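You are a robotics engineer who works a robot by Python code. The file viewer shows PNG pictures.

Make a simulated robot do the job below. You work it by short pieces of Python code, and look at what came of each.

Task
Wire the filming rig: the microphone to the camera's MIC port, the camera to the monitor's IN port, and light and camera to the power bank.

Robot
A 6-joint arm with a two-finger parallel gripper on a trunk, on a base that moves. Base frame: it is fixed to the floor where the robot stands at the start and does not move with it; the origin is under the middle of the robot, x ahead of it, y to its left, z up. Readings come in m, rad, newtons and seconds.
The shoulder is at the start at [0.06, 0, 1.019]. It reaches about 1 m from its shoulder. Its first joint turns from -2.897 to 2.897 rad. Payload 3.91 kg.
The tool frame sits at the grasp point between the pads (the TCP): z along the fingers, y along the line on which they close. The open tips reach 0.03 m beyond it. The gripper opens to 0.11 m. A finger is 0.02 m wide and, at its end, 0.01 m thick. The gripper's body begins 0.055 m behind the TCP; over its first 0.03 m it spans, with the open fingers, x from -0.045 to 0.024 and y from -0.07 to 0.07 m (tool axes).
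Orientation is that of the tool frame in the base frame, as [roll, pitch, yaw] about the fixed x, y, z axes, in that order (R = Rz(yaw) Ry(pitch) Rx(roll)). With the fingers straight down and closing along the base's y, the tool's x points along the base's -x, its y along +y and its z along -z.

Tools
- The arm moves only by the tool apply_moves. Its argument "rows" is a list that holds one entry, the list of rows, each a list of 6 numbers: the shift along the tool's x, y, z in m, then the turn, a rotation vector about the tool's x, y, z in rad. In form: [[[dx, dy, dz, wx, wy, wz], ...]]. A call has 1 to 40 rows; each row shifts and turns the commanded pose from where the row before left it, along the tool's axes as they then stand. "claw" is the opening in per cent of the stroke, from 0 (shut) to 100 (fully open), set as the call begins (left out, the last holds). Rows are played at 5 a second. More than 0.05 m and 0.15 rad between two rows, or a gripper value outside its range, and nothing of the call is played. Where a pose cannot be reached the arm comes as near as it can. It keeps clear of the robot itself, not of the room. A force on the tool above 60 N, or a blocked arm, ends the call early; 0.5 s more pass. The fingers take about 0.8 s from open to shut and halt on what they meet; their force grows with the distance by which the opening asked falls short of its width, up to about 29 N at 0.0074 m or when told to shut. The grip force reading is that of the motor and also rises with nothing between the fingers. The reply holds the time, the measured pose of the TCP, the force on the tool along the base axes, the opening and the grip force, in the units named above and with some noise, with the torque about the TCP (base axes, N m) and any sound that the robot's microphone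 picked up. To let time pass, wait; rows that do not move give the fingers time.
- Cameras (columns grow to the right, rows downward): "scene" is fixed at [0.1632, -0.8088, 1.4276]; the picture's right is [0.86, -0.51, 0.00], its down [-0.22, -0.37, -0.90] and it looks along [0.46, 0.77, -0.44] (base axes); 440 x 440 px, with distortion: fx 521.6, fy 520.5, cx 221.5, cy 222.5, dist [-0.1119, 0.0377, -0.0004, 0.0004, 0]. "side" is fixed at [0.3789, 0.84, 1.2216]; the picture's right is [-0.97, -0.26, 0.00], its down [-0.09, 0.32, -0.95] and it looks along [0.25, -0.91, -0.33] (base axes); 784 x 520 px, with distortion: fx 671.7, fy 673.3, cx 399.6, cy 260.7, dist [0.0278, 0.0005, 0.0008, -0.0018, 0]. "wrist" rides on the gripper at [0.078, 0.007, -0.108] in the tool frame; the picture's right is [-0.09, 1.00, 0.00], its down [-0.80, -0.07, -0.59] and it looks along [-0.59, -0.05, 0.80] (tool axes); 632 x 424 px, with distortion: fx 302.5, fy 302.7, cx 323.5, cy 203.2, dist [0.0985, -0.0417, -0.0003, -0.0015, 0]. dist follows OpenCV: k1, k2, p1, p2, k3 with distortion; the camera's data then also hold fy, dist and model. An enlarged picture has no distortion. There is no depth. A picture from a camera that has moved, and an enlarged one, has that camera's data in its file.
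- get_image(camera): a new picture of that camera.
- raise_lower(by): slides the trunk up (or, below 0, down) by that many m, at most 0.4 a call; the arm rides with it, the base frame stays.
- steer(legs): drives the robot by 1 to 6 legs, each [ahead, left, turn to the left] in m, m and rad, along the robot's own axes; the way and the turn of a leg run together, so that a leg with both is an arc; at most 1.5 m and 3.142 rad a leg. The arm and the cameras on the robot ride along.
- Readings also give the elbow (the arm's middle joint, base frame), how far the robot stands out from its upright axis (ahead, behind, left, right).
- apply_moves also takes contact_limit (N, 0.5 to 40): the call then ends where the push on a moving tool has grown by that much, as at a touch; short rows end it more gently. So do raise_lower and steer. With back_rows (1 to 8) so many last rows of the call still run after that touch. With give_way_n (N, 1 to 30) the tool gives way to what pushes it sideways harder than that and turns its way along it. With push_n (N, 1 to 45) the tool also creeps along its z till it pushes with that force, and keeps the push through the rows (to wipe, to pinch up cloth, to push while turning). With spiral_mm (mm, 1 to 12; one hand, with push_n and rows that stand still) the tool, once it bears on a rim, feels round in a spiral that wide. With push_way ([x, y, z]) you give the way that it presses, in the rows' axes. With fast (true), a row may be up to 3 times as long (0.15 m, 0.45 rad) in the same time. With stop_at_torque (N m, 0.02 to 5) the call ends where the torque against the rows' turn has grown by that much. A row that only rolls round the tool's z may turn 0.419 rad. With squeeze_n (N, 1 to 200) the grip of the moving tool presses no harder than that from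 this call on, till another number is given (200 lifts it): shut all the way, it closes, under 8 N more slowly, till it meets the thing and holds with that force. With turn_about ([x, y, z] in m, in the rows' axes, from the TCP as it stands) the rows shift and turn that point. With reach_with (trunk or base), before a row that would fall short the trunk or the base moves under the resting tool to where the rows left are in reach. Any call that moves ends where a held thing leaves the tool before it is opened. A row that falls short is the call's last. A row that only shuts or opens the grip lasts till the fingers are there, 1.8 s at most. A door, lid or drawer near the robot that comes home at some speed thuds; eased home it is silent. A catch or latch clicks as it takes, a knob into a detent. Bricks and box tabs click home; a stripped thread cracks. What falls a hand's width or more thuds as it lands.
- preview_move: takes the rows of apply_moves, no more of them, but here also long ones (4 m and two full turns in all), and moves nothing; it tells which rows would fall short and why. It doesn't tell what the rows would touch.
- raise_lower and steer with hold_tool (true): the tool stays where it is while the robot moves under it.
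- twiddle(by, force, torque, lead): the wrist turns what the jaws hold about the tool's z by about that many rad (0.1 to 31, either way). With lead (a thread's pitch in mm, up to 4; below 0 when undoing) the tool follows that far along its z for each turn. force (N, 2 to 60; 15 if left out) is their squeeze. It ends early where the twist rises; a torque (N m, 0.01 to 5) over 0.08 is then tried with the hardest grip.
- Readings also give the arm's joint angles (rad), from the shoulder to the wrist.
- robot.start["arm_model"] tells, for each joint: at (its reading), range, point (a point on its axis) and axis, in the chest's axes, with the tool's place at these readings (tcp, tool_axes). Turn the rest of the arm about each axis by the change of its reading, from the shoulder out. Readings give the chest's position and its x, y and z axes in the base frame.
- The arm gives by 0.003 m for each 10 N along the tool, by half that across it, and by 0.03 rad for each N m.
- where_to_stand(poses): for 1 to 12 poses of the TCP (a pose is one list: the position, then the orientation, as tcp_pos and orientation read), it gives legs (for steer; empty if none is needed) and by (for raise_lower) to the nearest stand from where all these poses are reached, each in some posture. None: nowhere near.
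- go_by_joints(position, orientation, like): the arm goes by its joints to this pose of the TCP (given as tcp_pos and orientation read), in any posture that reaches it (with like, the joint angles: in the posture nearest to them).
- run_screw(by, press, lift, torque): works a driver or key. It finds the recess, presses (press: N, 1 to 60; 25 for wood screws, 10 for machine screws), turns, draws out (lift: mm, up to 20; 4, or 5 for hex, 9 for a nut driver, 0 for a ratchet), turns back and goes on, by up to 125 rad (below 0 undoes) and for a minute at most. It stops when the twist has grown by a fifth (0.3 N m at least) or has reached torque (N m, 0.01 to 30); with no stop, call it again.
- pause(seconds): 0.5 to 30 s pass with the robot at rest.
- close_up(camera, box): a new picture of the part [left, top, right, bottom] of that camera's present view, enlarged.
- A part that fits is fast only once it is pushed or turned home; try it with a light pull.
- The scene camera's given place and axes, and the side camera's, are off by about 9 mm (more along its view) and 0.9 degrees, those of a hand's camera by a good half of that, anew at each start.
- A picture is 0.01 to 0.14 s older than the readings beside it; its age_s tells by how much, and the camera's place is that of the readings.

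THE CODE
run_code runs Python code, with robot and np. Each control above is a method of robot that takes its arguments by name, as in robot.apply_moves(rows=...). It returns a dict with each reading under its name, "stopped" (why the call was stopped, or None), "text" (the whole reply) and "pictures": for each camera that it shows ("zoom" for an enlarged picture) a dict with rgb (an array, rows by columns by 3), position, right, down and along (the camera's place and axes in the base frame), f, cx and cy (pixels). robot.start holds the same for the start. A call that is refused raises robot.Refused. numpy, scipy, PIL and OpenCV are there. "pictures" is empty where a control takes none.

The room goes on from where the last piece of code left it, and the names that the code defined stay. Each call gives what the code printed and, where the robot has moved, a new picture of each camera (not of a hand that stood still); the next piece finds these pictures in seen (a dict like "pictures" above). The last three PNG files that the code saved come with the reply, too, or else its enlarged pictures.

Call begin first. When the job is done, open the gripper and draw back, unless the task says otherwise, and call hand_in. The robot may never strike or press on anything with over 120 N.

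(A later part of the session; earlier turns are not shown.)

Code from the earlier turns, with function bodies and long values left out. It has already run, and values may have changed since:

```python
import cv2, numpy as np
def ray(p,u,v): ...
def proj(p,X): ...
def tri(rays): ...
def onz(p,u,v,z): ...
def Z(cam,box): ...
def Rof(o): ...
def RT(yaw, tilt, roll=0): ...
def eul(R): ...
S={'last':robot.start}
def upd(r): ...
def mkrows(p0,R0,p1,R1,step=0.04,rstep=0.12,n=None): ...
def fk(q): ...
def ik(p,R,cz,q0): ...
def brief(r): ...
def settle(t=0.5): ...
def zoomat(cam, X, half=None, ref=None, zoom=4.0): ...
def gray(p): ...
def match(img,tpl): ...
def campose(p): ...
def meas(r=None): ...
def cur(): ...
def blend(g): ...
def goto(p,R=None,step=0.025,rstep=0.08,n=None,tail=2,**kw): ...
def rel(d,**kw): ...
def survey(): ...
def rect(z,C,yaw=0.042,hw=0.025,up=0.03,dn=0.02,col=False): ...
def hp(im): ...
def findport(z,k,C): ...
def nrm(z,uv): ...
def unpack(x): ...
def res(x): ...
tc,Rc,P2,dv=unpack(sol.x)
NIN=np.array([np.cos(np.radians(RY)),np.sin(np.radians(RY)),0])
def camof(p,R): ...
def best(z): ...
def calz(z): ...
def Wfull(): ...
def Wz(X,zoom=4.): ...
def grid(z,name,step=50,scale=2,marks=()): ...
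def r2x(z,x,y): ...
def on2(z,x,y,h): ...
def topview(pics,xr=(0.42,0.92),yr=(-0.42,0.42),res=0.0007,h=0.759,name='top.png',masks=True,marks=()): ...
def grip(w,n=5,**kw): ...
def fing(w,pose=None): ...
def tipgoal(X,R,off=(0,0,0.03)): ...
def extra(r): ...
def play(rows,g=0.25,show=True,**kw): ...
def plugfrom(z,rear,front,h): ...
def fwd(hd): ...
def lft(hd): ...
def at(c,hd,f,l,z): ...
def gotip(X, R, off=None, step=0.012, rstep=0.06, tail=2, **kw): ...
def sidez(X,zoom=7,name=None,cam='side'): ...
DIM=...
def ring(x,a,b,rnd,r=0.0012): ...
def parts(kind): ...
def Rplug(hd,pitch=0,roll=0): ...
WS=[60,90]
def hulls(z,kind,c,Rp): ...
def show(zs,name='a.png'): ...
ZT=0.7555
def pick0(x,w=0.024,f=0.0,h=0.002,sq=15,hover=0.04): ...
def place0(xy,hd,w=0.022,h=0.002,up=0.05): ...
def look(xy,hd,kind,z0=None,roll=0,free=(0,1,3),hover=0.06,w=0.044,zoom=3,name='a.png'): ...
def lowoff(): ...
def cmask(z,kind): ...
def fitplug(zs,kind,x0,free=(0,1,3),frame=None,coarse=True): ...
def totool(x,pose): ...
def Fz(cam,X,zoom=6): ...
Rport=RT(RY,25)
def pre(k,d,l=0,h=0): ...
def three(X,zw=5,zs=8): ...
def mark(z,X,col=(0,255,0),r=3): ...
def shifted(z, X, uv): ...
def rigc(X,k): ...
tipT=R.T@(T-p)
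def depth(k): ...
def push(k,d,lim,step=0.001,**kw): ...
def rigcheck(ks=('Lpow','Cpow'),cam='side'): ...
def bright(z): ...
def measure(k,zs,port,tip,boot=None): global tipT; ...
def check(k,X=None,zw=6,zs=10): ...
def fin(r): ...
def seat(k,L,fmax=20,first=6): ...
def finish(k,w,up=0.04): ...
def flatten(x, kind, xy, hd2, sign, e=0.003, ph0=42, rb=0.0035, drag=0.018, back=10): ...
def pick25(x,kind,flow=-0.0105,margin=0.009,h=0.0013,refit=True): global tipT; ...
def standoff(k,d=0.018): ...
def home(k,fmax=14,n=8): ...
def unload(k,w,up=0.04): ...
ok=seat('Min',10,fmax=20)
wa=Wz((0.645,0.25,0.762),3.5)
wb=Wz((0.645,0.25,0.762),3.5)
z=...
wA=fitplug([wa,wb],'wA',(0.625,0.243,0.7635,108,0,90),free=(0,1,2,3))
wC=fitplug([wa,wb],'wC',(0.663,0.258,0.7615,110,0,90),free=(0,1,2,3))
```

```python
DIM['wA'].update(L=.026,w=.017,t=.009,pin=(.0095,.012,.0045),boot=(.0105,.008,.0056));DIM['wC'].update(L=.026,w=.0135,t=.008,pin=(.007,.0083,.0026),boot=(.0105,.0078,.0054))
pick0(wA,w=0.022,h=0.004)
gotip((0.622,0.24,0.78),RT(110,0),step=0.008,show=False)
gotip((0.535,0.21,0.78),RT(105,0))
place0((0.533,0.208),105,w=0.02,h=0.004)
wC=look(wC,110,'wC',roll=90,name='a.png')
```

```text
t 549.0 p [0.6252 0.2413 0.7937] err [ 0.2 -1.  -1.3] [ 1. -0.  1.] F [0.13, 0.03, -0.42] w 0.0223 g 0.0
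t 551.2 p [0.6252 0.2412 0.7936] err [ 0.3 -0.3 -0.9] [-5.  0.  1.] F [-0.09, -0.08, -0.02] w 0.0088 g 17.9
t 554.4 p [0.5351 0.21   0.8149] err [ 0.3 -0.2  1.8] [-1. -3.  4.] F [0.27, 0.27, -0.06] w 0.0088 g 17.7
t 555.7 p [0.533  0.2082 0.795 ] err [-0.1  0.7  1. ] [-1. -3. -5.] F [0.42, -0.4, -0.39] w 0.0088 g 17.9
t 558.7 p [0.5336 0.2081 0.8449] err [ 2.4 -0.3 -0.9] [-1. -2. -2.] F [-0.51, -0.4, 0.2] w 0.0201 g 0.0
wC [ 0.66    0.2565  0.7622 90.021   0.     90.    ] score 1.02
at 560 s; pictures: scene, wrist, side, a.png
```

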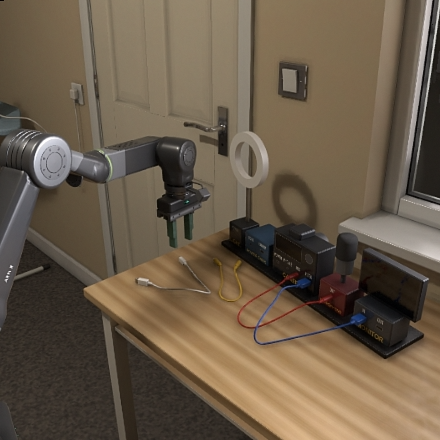

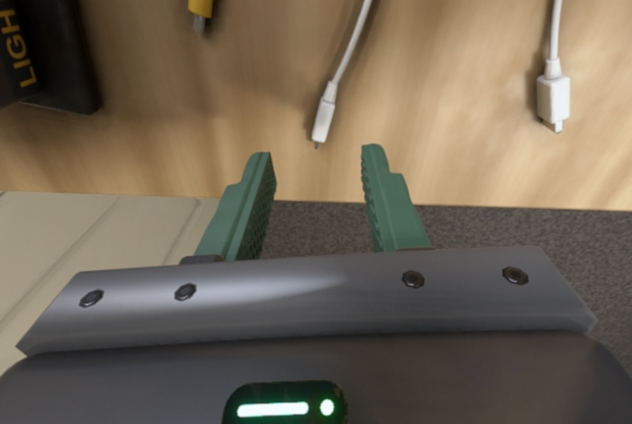

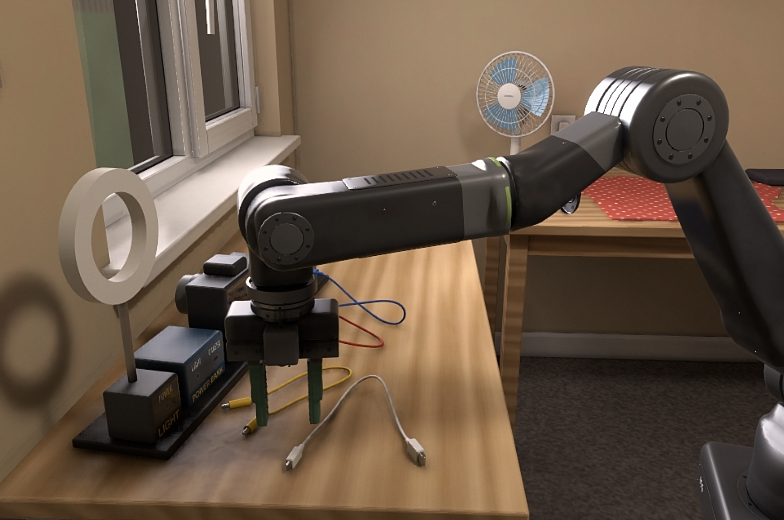

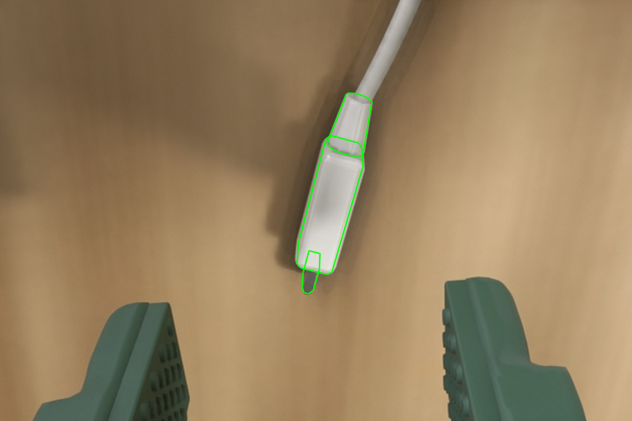

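```python
pick0(wC,w=0.022,h=0.003)
gotip((0.657,0.253,0.775),RT(90,0),step=0.008,show=False)
gotip((0.58,0.205,0.775),RT(85,0))
place0((0.578,0.203),85,w=0.018,h=0.003)
gotip((0.68,0.19,0.84),RT(50,0),step=0.03,rstep=0.1,show=False)
gotip((0.745,0.19,0.82),RT(30,15),step=0.03,rstep=0.1,claw=70)
z=Wz((0.755,0.185,0.761),2.5)
y1=fitplug([z],'yellow',(0.741,0.208,0.761,78,0,0));y2=fitplug([z],'yellow',(0.768,0.158,0.761,35,0,0));show([z])
```

```text
t 563.3 p [0.6597 0.2567 0.7929] err [-1.4  0.7 -0.5] [-3. -0.  0.] F [0.2, -0.01, -0.21] w 0.0225 g 0.0
t 565.5 p [0.6596 0.2567 0.7928] err [-0.6  0.2 -0.5] [ 1. -0.  0.] F [0.06, -0.03, 0.06] w 0.0081 g 20.3
t 568.9 p [0.5797 0.2055 0.8096] err [-1.3  1.8  0.5] [-2.  4.  3.] F [-0.13, -0.34, 0.01] w 0.0081 g 19.9
t 570.0 p [0.5778 0.203  0.7942] err [-0.6  0.1  1.6] [-2.  4.  4.] F [0.53, 0.15, -0.23] w 0.0081 g 20.0
t 572.9 p [0.5785 0.2028 0.8437] err [ 2.8 -1.  -2.6] [ 2. -0.  4.] F [-0.31, 0.25, 0.26] w 0.0183 g 0.0
t 576.5 p [0.7371 0.1854 0.8528] err [-0.8 -0.5 -2. ] [-1.  1. -6.] F [0.45, 0.01, -0.04] w 0.077 g 0.1
yellow [ 0.7361  0.2089  0.761  85.6362  0.      0.    ] score 1.02
yellow [ 0.7759  0.1701  0.761  39.0338  0.      0.    ] score 0.85
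at 576 s; pictures: scene, wrist, side, a.png
```

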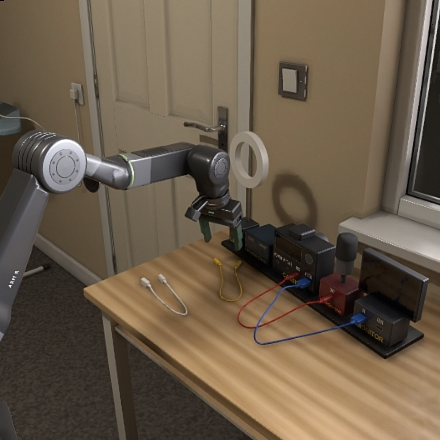

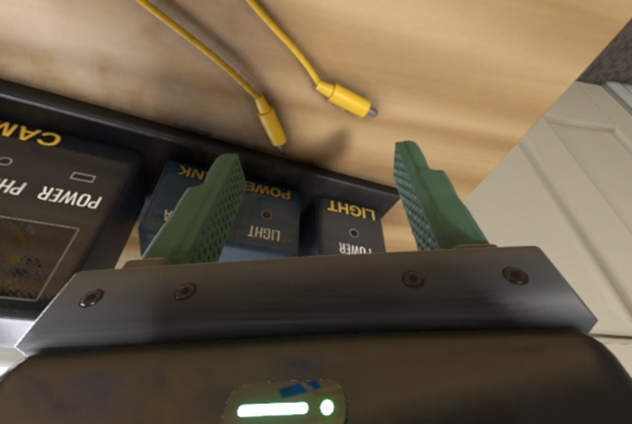

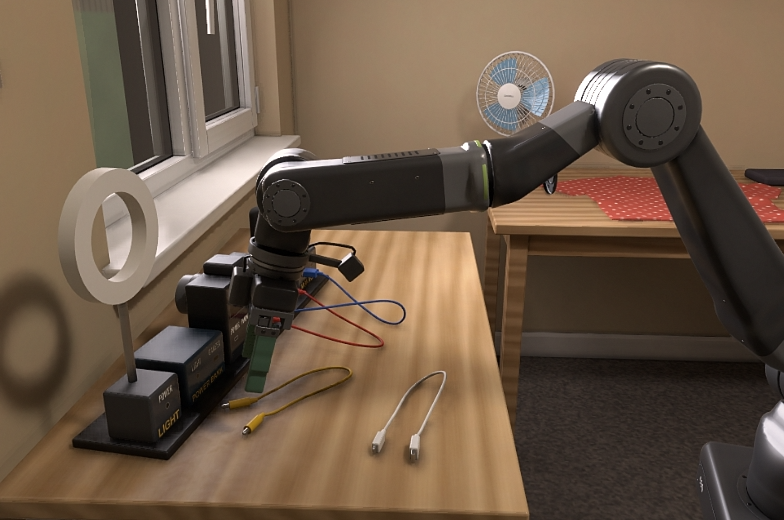

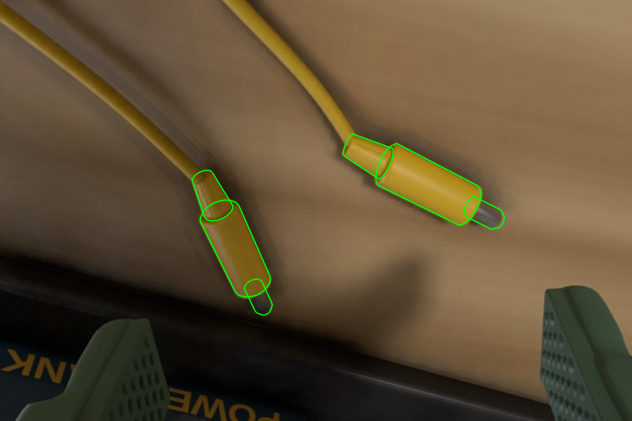

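```python
if pick25(y2,'yellow',margin=0.007):
    gotip(pre('PBl',0.035,0,0.0),Rport,off=tipT,step=0.008)
    zs=standoff('PBl')
```

```text
t 580.1 p [0.7631 0.16   0.7929] err [-1.3 -0.3  2.5] [-1. -0. -1.] F [-0.05, 0.59, 0.07] w 0.0179 g 0.1
t 581.9 p [0.763  0.16   0.7931] err [-1.5 -0.1  2. ] [-2.  0. -0.] F [-0.02, 0.18, -0.15] w 0.009 g 28.9
t 583.2 p [0.7629 0.1599 0.8234] err [-0.4 -0.5  1.3] [-2.  0. -0.] F [-0.16, -0.22, -0.18] w 0.009 g 29.2
t 585.9 p [0.7473 0.1783 0.8344] err [-0.1  0.4  1.1] [-2.  2.  0.] F [-0.25, -0.01, -0.16] w 0.009 g 28.9
t 587.1 p [0.7637 0.1788 0.8342] err [-2.6 -1.6  0.4] [ 4. -1.  2.] F [0.17, -0.33, 0.05] w 0.009 g 29.4
[array([328., 286.]), array([270., 248.]), array([268., 202.])]
at 587 s; pictures: scene, wrist, side, c.png, a.png, b.png
```

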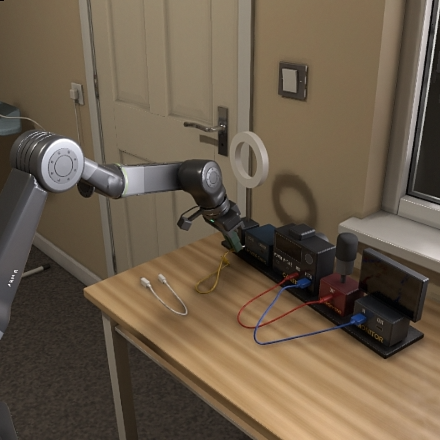

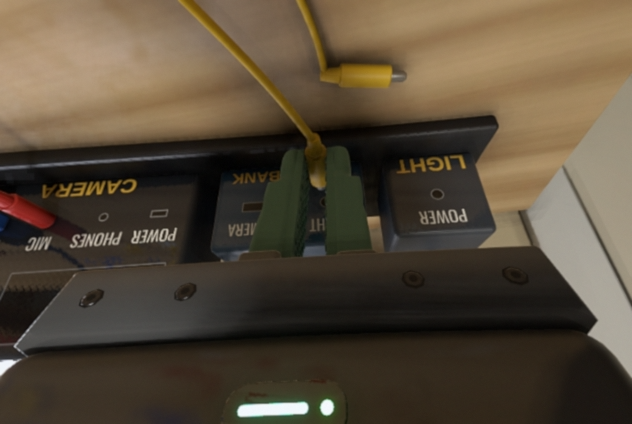

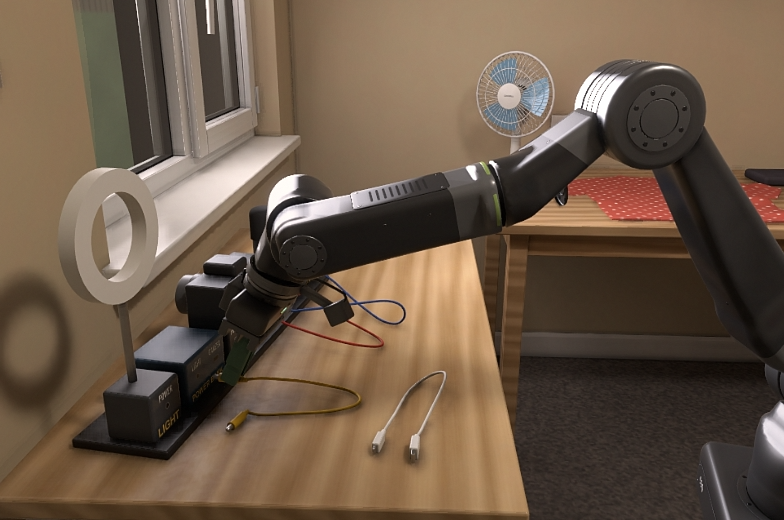

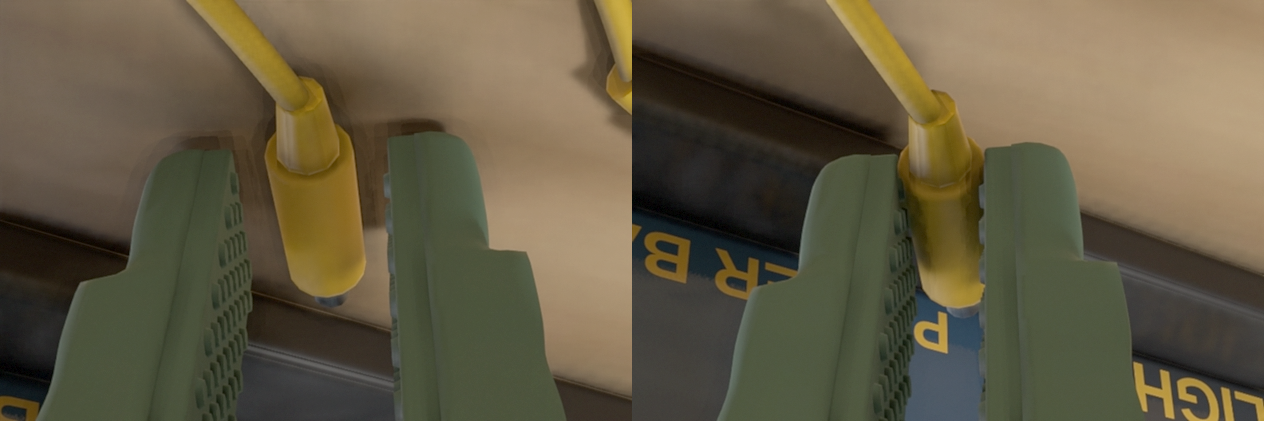

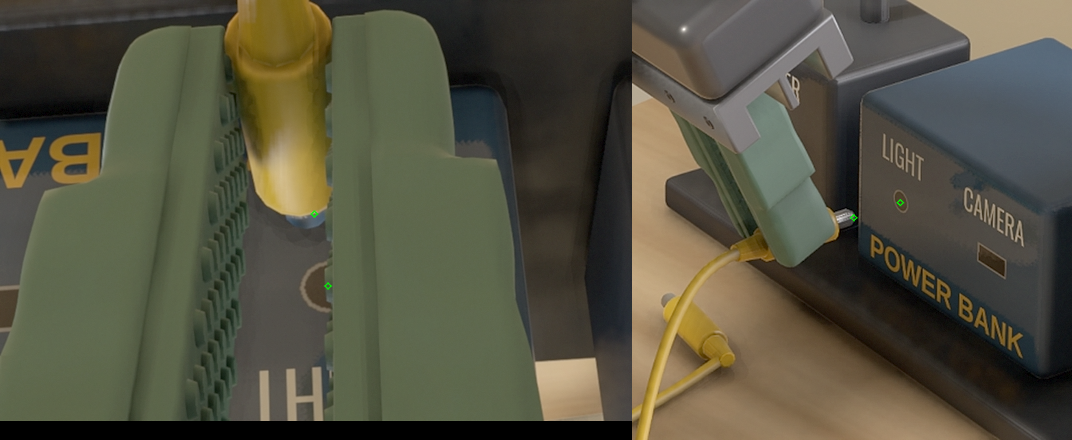

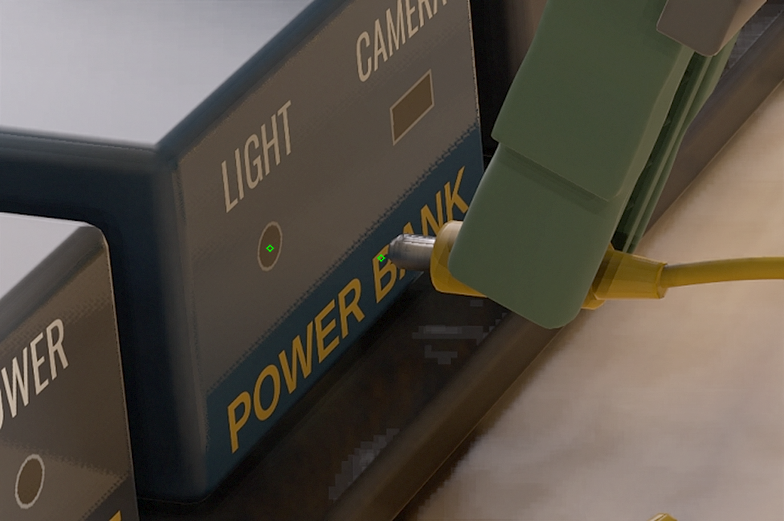

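```python
DIM['yellow'].update(w=.010,t=.010,pin=(.009,.0055,.0055))
measure('PBl',zs,[(327,287),(270,246),(269,201)],[(305,214),(389,250),(224,216)],[None,(665,279),(100,251)])
gotip(pre('PBl',0.003),Rport,off=tipT,step=0.003,g=0)
zs=check('PBl')
```

```text
tip [-19.2307  -1.4568   0.4784] [0.0003, 0.0002, 0.0003]
boot [-66.0146  -0.1185   1.2993] [0.0002, 0.0002] len 46.81018459044831 yaw -1.6386494360681363 pitch -1.0052766915373939
tipT [-0.0213 -0.0002  0.0429]
t 588.9 p [0.7798 0.1812 0.8338] err [ 0.   0.9 -1.3] [ 4. -1.  2.] F [-0.13, -0.11, 0.06] w 0.009 g 29.2
pred port [array([314., 238.]), array([354., 260.]), array([235., 213.])] pred tip [array([311., 222.]), array([376., 262.]), array([225., 216.])]
at 589 s; pictures: scene, wrist, side, a.png, b.png
```

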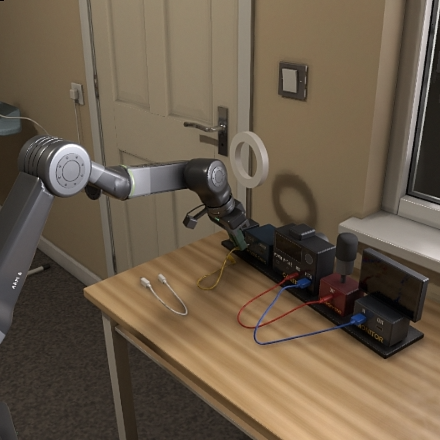

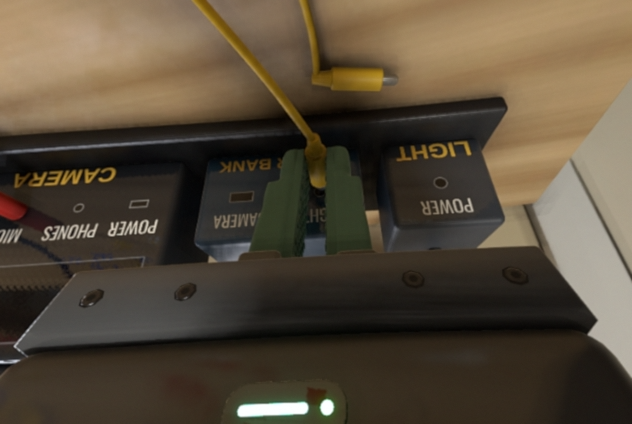

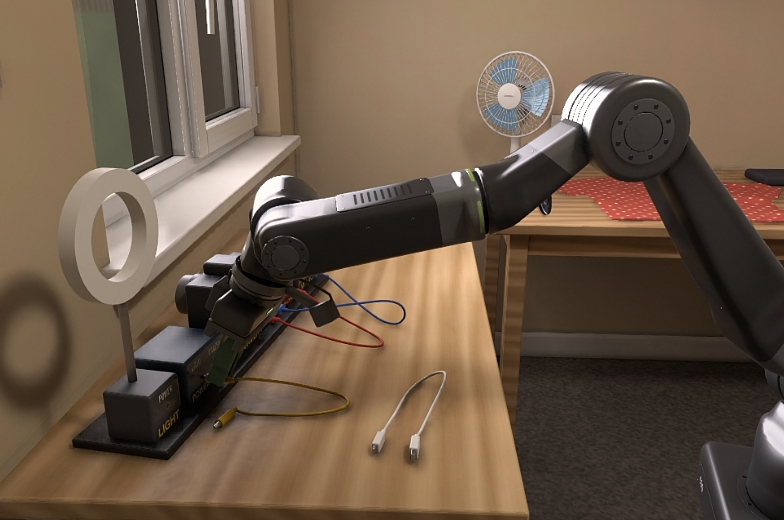

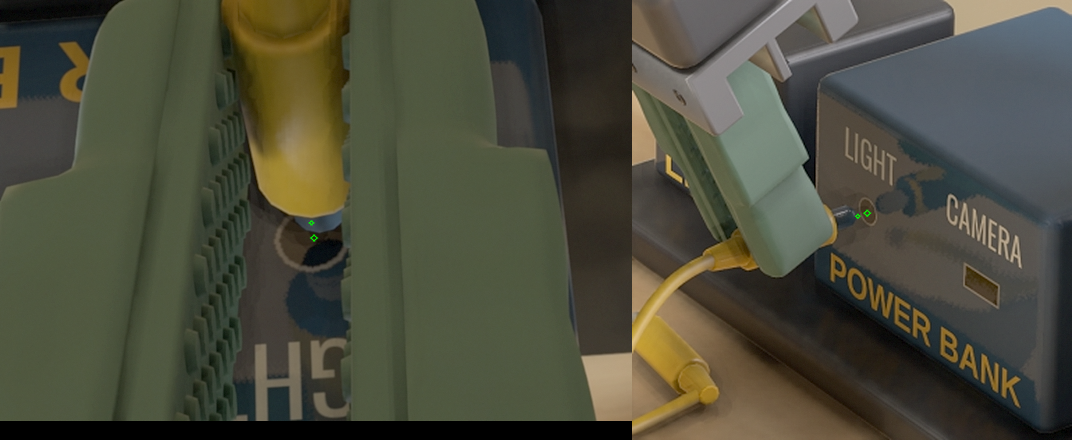

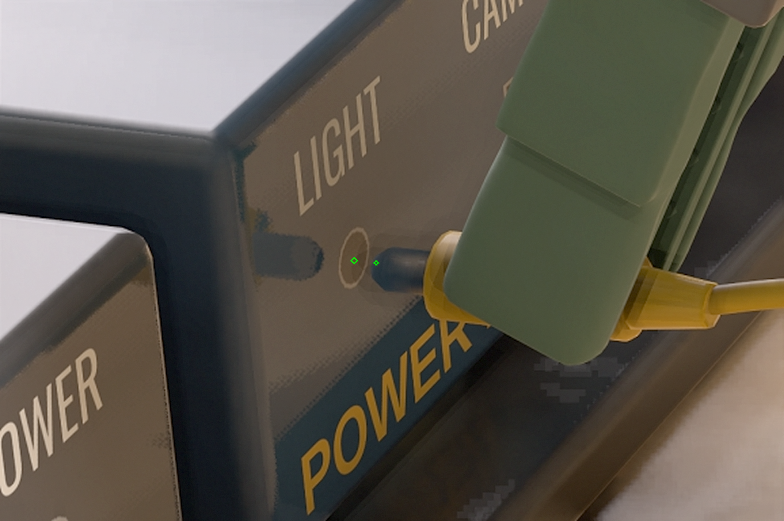

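```python
rel((0,-0.001,0.0001),g=0,show=False)
ok=seat('PBl',9,fmax=20);print(ok)
if ok: home('PBl',fmax=12.5);unload('PBl',0.018)
z=Fz('side',P2['PBl']-NIN*0.03+[0,0,-0.015],6);show([bright(z)],'b.png');rigcheck(('Lpow','Cpow','Mout'))
```

```text
t 591.2 p [0.7828 0.1804 0.8339] err [-0.5 -1.2 -0.1] [ 4. -1.  2.] F [0.21, -0.12, -0.09] w 0.009 g 29.6
   tip [-0.1 -1.   0.1] torque [0.01, -0.02, 0.0]
t 592.8 p [0.7858 0.1805 0.8339] err [ 0.8 -0.7 -0.8] [ 4. -1.  2.] F [-3.15, 0.07, 1.35] w 0.009 g 29.5
   tip [ 2.9 -1.   0.1] torque [0.04, 0.01, 0.0]
t 594.4 p [0.7888 0.1807 0.8339] err [-1.4 -0.2 -1.1] [6. 3. 2.] F [-5.35, 0.27, 1.28] w 0.009 g 29.3
   tip [ 5.9 -1.   0.1] torque [-0.01, 0.11, 0.0]
t 595.6 p [0.7903 0.1808 0.8339] err [-1.5 -0.2 -0.6] [6. 5. 2.] F [-7.53, 0.0, 1.49] w 0.009 g 29.0
   tip [ 7.4 -1.   0.1] torque [-0.01, 0.14, 0.01]
t 596.8 p [0.7918 0.1809 0.8339] err [-3.1 -0.3 -1.3] [6. 8. 1.] F [-9.58, 0.62, -0.14] w 0.009 g 28.9
   tip [ 8.9 -1.   0.1] torque [0.04, 0.27, 0.06]
t 598.0 p [0.7933 0.1809 0.8339] err [-1.4 -0.7 -1.1] [ 5.  9. -2.] F [-8.19, 0.09, 0.33] w 0.009 g 29.0
   tip [10.4 -1.   0.1] torque [0.01, 0.2, -0.03]
t 599.2 p [0.7948 0.181  0.8339] err [-0.9 -0.  -2. ] [ 3.  8. -3.] F [-7.85, -1.46, 0.23] w 0.009 g 29.1 heard: snap
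   tip [11.9 -1.   0.1] torque [-0.02, 0.22, 0.01]
True
t 600.4 p [0.7958 0.1811 0.8339] err [-1.6 -0.2 -2. ] [ 6. 11.  2.] F [-9.49, 1.1, 0.86] w 0.009 g 28.7
   tip [12.9 -1.   0.1] torque [0.06, 0.25, 0.04]
t 601.6 p [0.7968 0.1811 0.8339] err [-2.5 -0.2 -1.9] [ 4. 13. -1.] F [-12.17, 0.19, 1.22] w 0.009 g 29.2
   tip [13.9 -1.   0.1] torque [-0.02, 0.35, 0.04]
t 602.8 p [0.7978 0.1812 0.8339] err [-3.5 -0.2 -1.9] [ 4. 13. -1.] F [-12.23, -0.12, 0.85] w 0.009 g 28.6
   tip [14.9 -1.   0.1] torque [0.0, 0.34, 0.03]
t 604.0 p [0.7988 0.1812 0.8339] err [-6.2 -0.3  0. ] [ 4. 18. -1.] F [-15.95, -1.48, 0.55] w 0.009 g 29.2
   tip [15.9 -1.   0.1] torque [-0.03, 0.46, -0.03]
t 605.2 p [0.7978 0.1812 0.8339] err [-5.2 -0.2  0. ] [ 3. 13. -2.] F [-13.52, -2.43, 0.71] w 0.009 g 29.2
   tip [14.9 -1.   0.1] torque [-0.07, 0.4, -0.06]
t 606.4 p [0.7968 0.1811 0.8339] err [-4.3 -0.2 -0.1] [ 3. 13. -3.] F [-11.96, -1.18, 0.9] w 0.009 g 29.1
   tip [13.9 -1.   0.1] torque [-0.04, 0.32, -0.01]
t 607.6 p [0.7958 0.1811 0.8339] err [-3.3 -0.2  0. ] [ 3. 13. -3.] F [-9.39, -1.34, -0.55] w 0.009 g 28.9
   tip [12.9 -1.   0.1] torque [-0.07, 0.34, -0.03]
t 608.8 p [0.7948 0.181  0.8339] err [-2.4 -0.1 -0.1] [ 5.  8. -1.] F [-7.73, -0.23, 0.88] w 0.009 g 28.6
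   tip [11.9 -1.   0.1] torque [0.03, 0.22, 0.0]
t 610.0 p [0.7938 0.181  0.8339] err [-1.4 -0.1 -0.2] [ 5.  7. -1.] F [-5.6, -0.63, 0.09] w 0.009 g 28.7
   tip [10.9 -1.   0.1] torque [-0.04, 0.17, 0.0]
t 611.2 p [0.7928 0.1809 0.8339] err [-0.6 -0.1 -0.2] [5. 1. 2.] F [-2.15, 0.4, -0.32] w 0.009 g 28.8
   tip [ 9.9 -1.   0.1] torque [-0.01, 0.08, 0.06]
t 612.4 p [0.7918 0.1809 0.8339] err [ 1.5  0.2 -1. ] [ 5. -6.  1.] F [3.1, 1.42, -0.09] w 0.009 g 28.5
   tip [ 8.9 -1.   0.1] torque [0.08, -0.03, 0.02]
t 613.8 p [0.7918 0.1809 0.8339] err [ 0.1 -0.8 -1.1] [-3.  2.  2.] F [0.99, 0.66, -0.12] w 0.0181 g 0.1
t 615.7 p [0.7747 0.1797 0.8698] err [-0.8 -1.  -1.1] [-3.  2.  2.] F [-0.13, 0.13, 0.08] w 0.0181 g 0.1
rig [('Lpow', [-0.2, -2.7], 0.41), ('Cpow', [35.7, -14.8], 0.09), ('Mout', [0.7, -1.5], 0.66)]
at 616 s; pictures: scene, wrist, side, b.png
```

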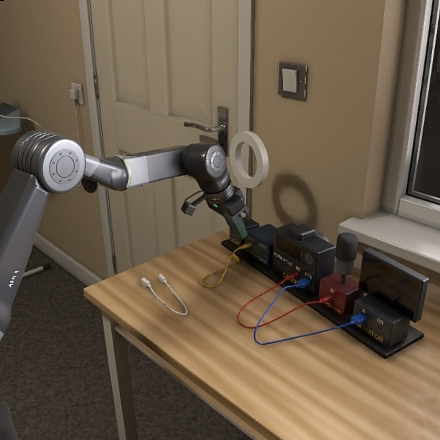

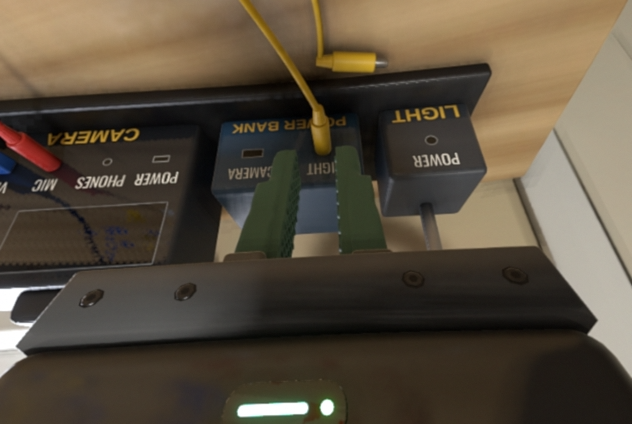

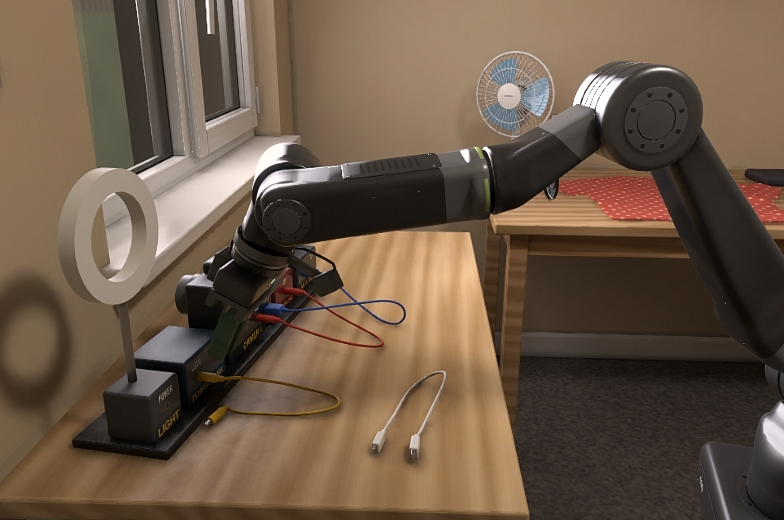

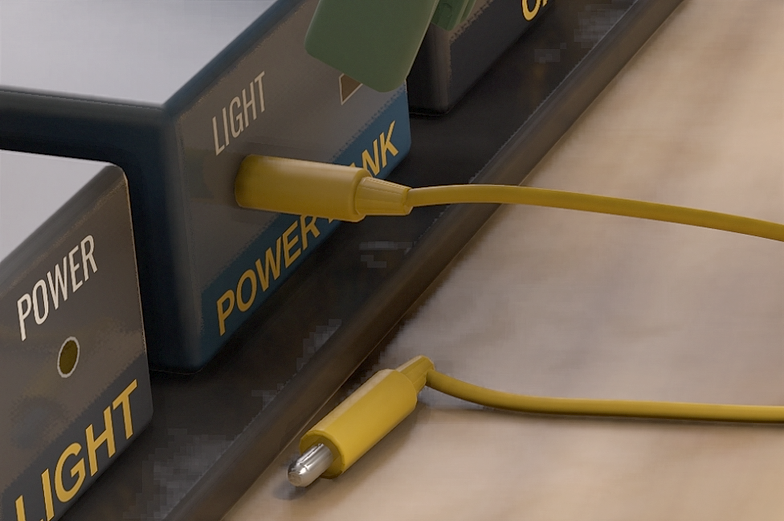

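```python
gotip((0.745,0.19,0.83),RT(5,0),step=0.015,claw=60)
z=Wz((0.745,0.19,0.76),2.2)
topview([z],xr=(0.68,0.82),yr=(0.11,0.27),res=0.00025,name='a.png',h=0.758)
```

```text
t 617.8 p [0.7453 0.1901 0.8646] err [1.4 0.5 0.3] [ 1. -6. -4.] F [-0.32, 0.04, 0.04] w 0.0656 g 0.1
at 618 s; pictures: scene, wrist, side, a.png
```

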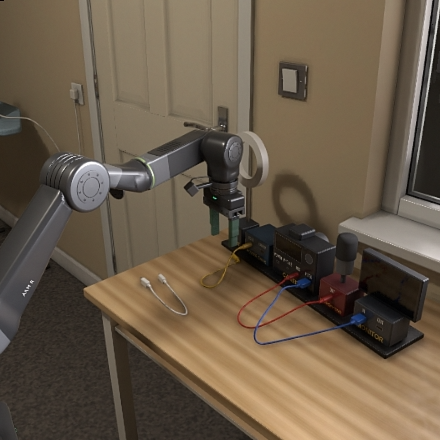

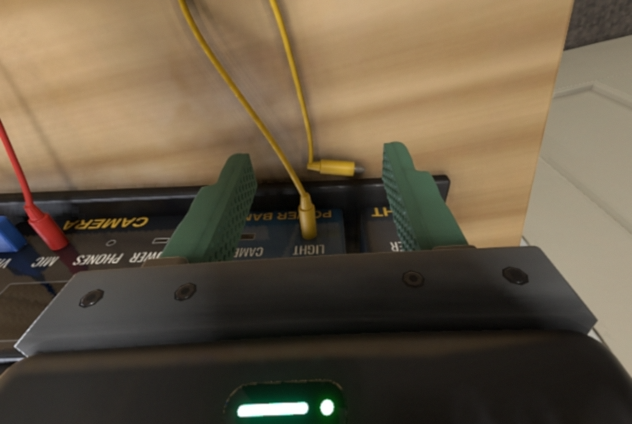

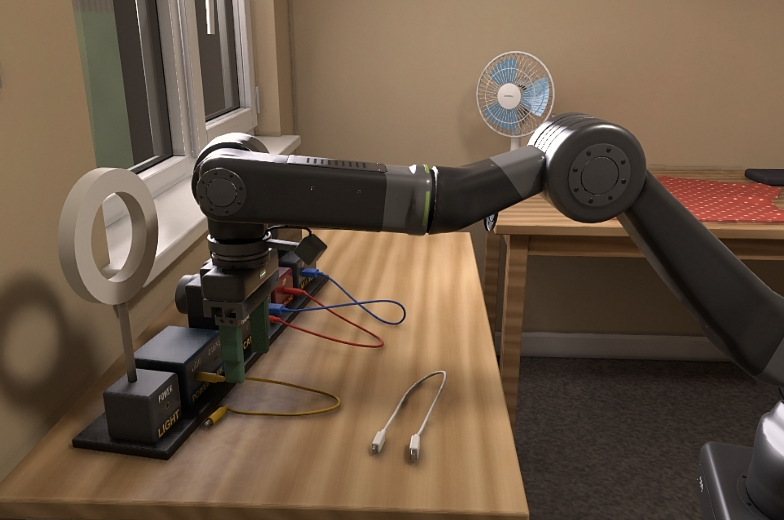

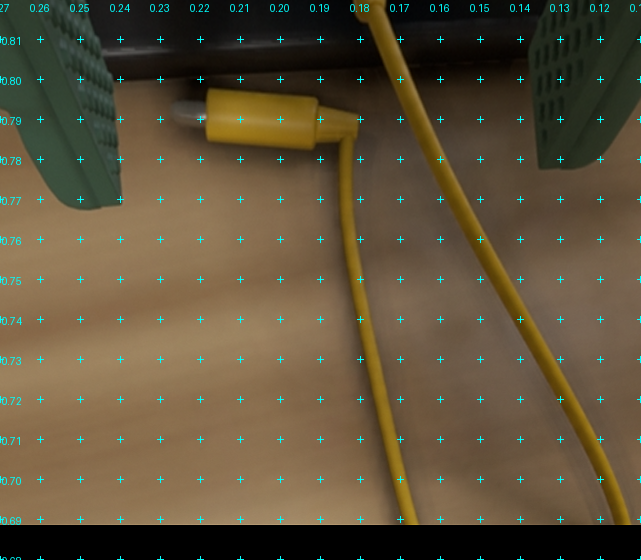

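```python
R=RT(13,0)
gotip((0.712,0.174,0.83),R,claw=0.012/0.11*100)
gotip((0.712,0.1722,0.80),R)
gotip((0.712,0.1722,ZT+0.0008),R,step=0.005)
grip(0,n=5,squeeze_n=8)
gotip((0.69,0.18,ZT+0.004),RT(25,0),step=0.004)
gotip((0.672,0.195,ZT+0.003),RT(55,0),step=0.005,rstep=0.05)
z=Fz('side',(0.70,0.21,0.76),3.5);show([z],'b.png')
```

```text
t 619.2 p [0.7123 0.174  0.8643] err [ 1.  -0.  -0.6] [ 2. -1.  3.] F [0.23, 0.38, 0.09] w 0.0121 g 0.1
t 620.3 p [0.7119 0.1722 0.8347] err [-0.2  0.1  0.6] [-1.  1.  3.] F [0.01, 0.18, -0.32] w 0.0121 g 0.2
t 622.6 p [0.7117 0.1719 0.7906] err [-1.1 -1.1 -0.9] [1. 1. 3.] F [0.31, 0.33, 0.99] w 0.0122 g 0.1
t 624.4 p [0.7117 0.1718 0.7905] err [-0.5 -1.  -0.7] [-1. -0.  2.] F [-0.8, 0.72, 2.79] w 0.0031 g 7.3
t 626.4 p [0.6901 0.1803 0.7934] err [ 0.3  1.2 -2.3] [ 4.  3. -5.] F [0.04, -0.35, -0.31] w 0.0031 g 6.6
t 629.1 p [0.6722 0.195  0.7931] err [ 0.6 -0.1  0.5] [-2.  1. -5.] F [0.14, -0.21, 0.04] w 0.0031 g 6.8
at 629 s; pictures: scene, wrist, side, b.png
```

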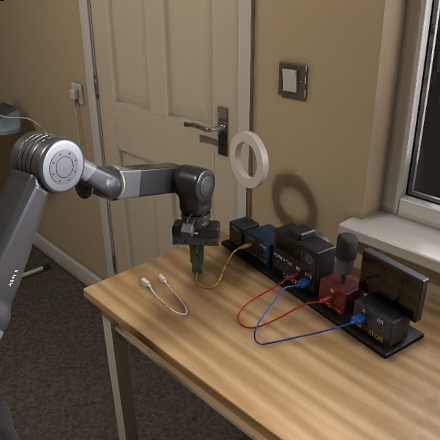

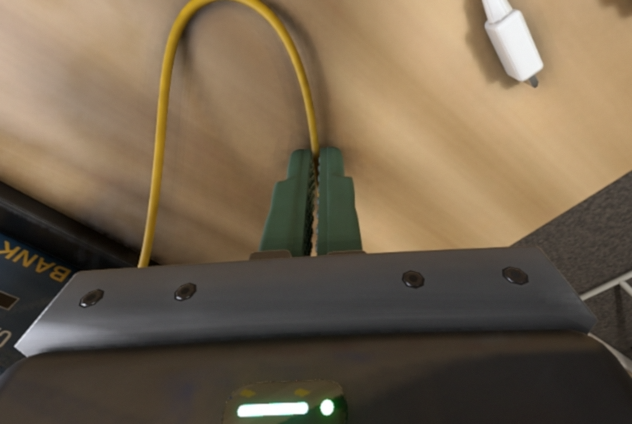

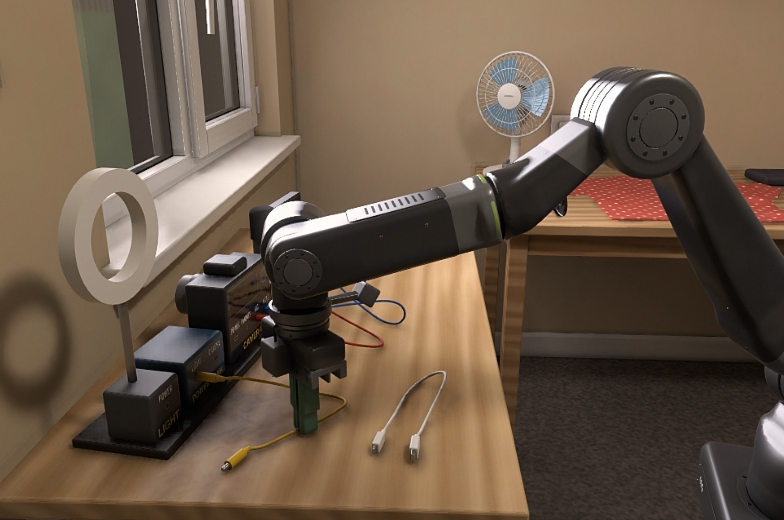

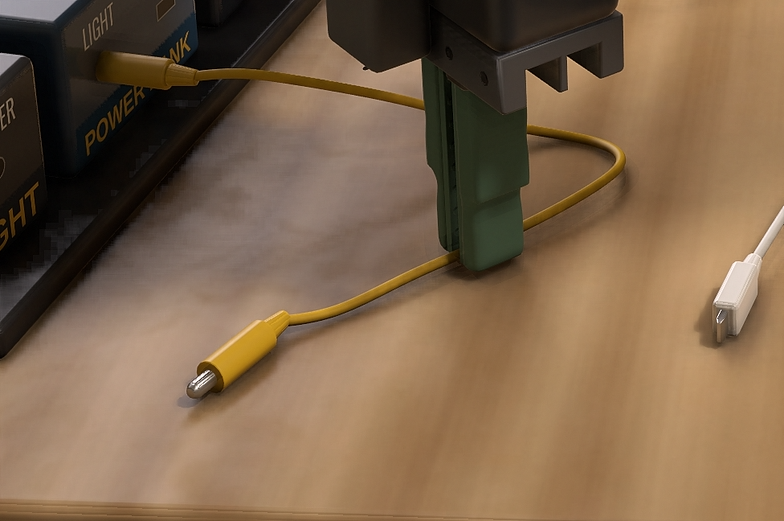

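```python
rel((0,0,-0.002),step=0.002,show=False)
grip(0.014,n=5);rel((0,0,0.06),step=0.01,show=False)
z=Fz('side',(0.73,0.25,0.76),4)
m=cmask(z,'yellow');dt=cv2.distanceTransform((m>0).astype(np.uint8),cv2.DIST_L2,5)
def blobs(z,kind,h,thr):
    m=(cmask(z,kind)>0).astype(np.uint8);dt=cv2.distanceTransform(m,cv2.DIST_L2,5)
    n,lab=cv2.connectedComponents((dt>thr).astype(np.uint8));o=[]
    for i in range(1,n):
        v,u=np.nonzero(lab==i)
        if len(u)>40: o.append((onz(z,u.mean(),v.mean(),h),len(u)))
    return o
print(blobs(z,'yellow',0.7605,9));show([z],'b.png')
```

```text
t 631.4 p [0.6722 0.1948 0.7914] err [ 0.5 -0.6  0.5] [ 2. -2.  2.] F [-0.03, -0.05, -0.03] w 0.0141 g 0.1
[(array([0.7487, 0.1004, 0.7605]), 49), (array([0.838 , 0.2293, 0.7605]), 116), (array([0.7205, 0.2696, 0.7605]), 1103)]
at 633 s; pictures: scene, wrist, side, b.png
```

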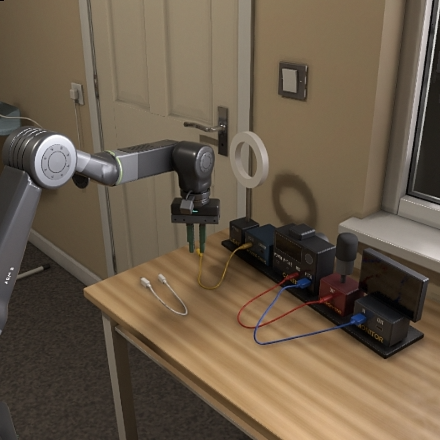

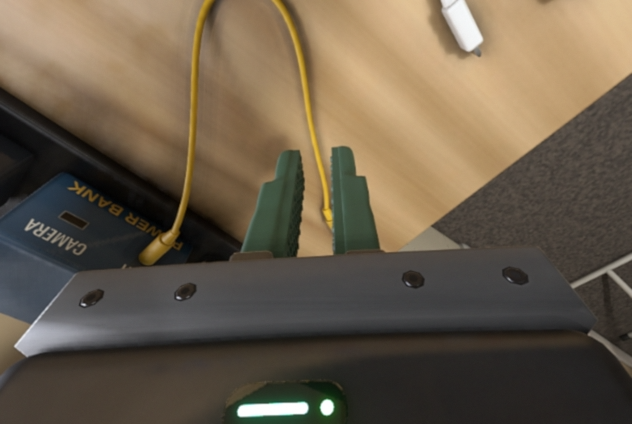

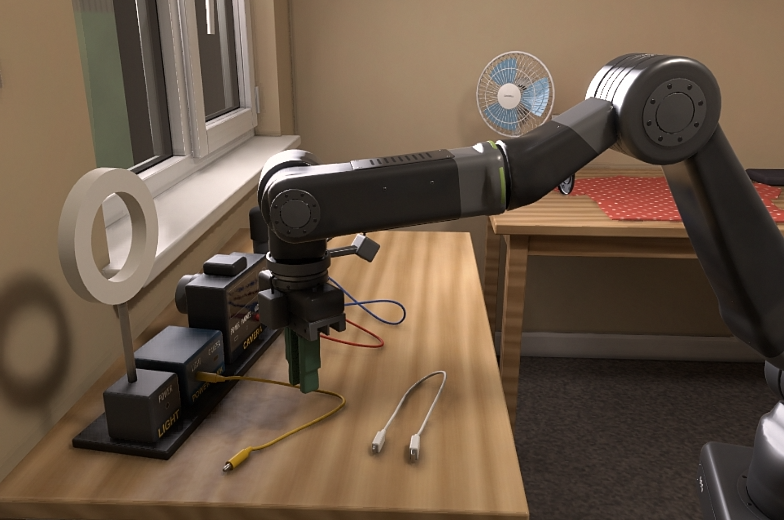

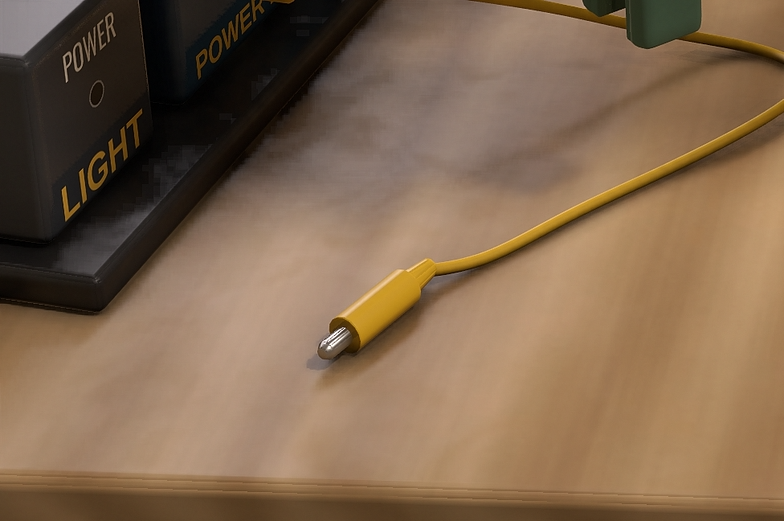

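```python
y1=look((0.72,0.269),85,'yellow',name=None)
y1=fitplug([S['z']],'yellow',y1,coarse=False)
if pick25(y1,'yellow',margin=0.008):
    gotip((0.73,0.285,0.805),RT(60,25),off=tipT,step=0.01)
    gotip(pre('Lpow',0.045,0,0.0),Rport,off=tipT,step=0.008)
    zs=standoff('Lpow')
```

```text
yellow [ 0.7201  0.2757  0.7605 77.8933  0.      0.    ] score 0.94
yellow [ 0.7201  0.2757  0.7605 77.6842  0.      0.    ] score 1.0
t 639.6 p [0.7167 0.2597 0.793 ] err [-0.2 -1.2  2.7] [ 3. -9. -4.] F [-0.26, -0.04, 0.21] w 0.0201 g 0.1
t 641.1 p [0.7166 0.2596 0.7932] err [-0.5 -0.8  1.9] [ 0. -5. -2.] F [0.21, -0.04, 0.35] w 0.0098 g 28.4
t 642.4 p [0.7166 0.2601 0.8231] err [-0.   2.1 -0.4] [ 0. -6. -3.] F [0.14, 0.09, 0.0] w 0.0098 g 29.1
t 644.1 p [0.7125 0.2529 0.8356] err [ 0.4  1.7 -0.6] [-0.  4.  3.] F [0.19, -0.13, -0.28] w 0.0098 g 29.4
t 648.0 p [0.7349 0.2491 0.8347] err [1.7 1.5 0.2] [-6. -4.  2.] F [-0.09, -0.07, 0.14] w 0.0098 g 29.1
t 649.5 p [0.7611 0.2498 0.8346] err [-1.3 -1.6 -0.3] [-6. -2.  6.] F [0.18, 0.08, -0.38] w 0.0098 g 28.4
[array([329., 295.]), array([267., 245.]), array([270., 208.])]
at 650 s; pictures: scene, wrist, side, c.png, a.png, b.png
```

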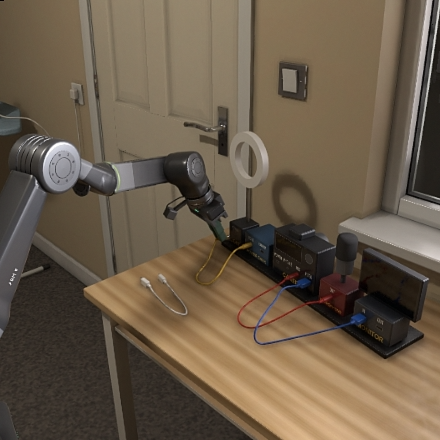

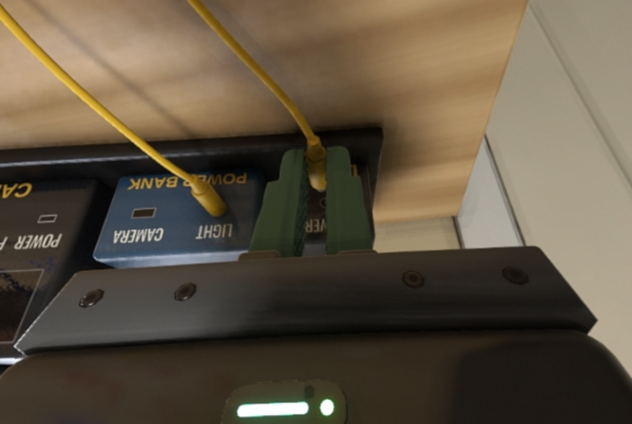

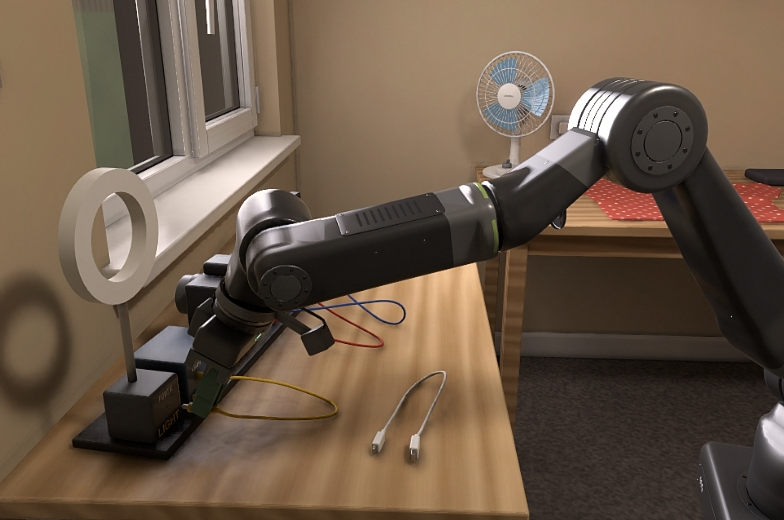

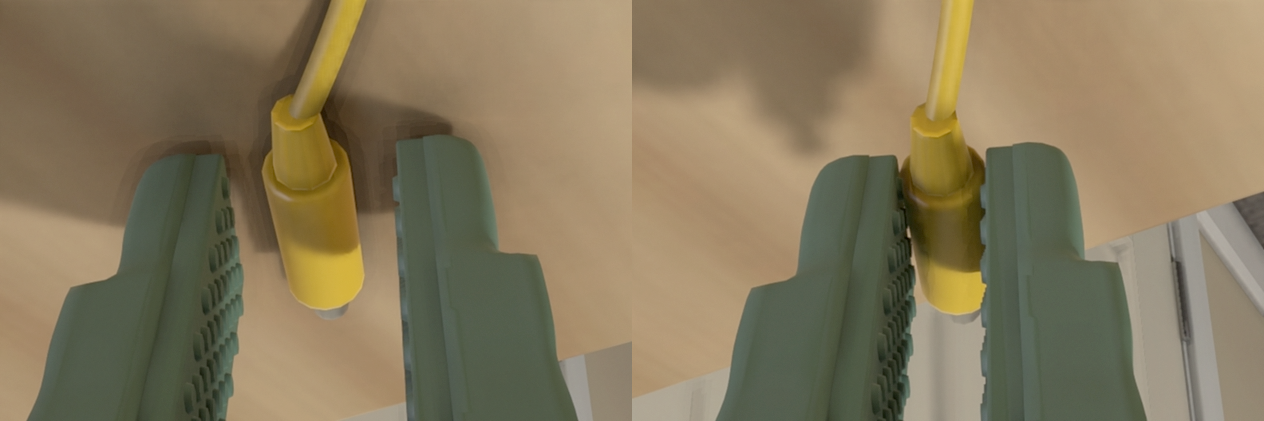

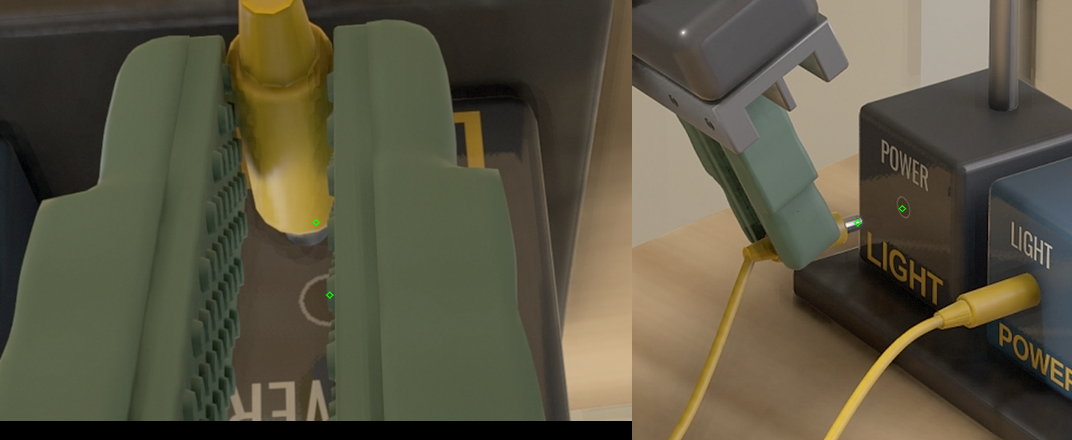

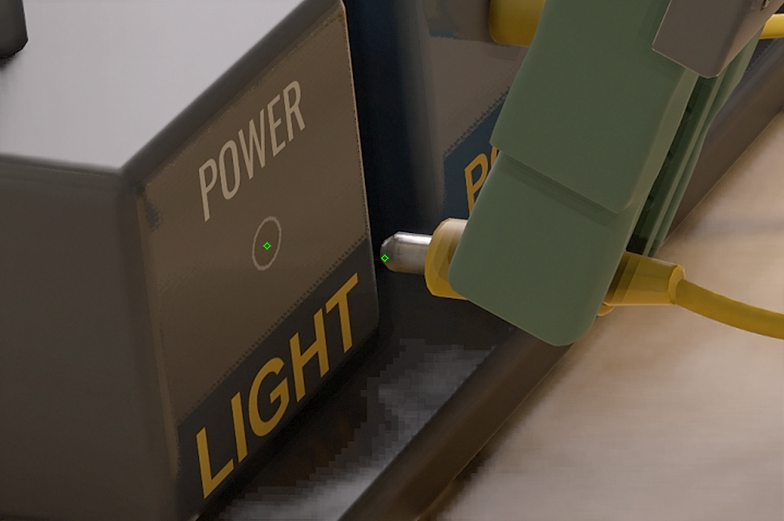

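```python
measure('Lpow',zs,[(325,301),(266,243),(271,207)],[(308,231),(384,251),(229,221)],[None,(679,286),(116,253)])
gotip(pre('Lpow',0.003),Rport,off=tipT,step=0.003,g=0)
zs=check('Lpow')
```

```text
tip [-17.8713  -1.0201   0.0518] [0.0002, 0.0002, 0.0002]
boot [-63.079   -1.1911   0.3581] [0.0008, 0.0008] len 45.20907022806655 yaw 0.21678461095862164 pitch -0.38815759003014977
tipT [-0.021   0.0003  0.0436]
t 651.0 p [0.7759 0.2516 0.8345] err [ 0.3 -0.6 -1.8] [2. 0. 3.] F [-0.31, -0.12, -0.11] w 0.0098 g 29.3
pred port [array([319., 245.]), array([354., 257.]), array([237., 210.])] pred tip [array([317., 230.]), array([378., 260.]), array([228., 213.])]
at 651 s; pictures: scene, wrist, side, a.png, b.png
```

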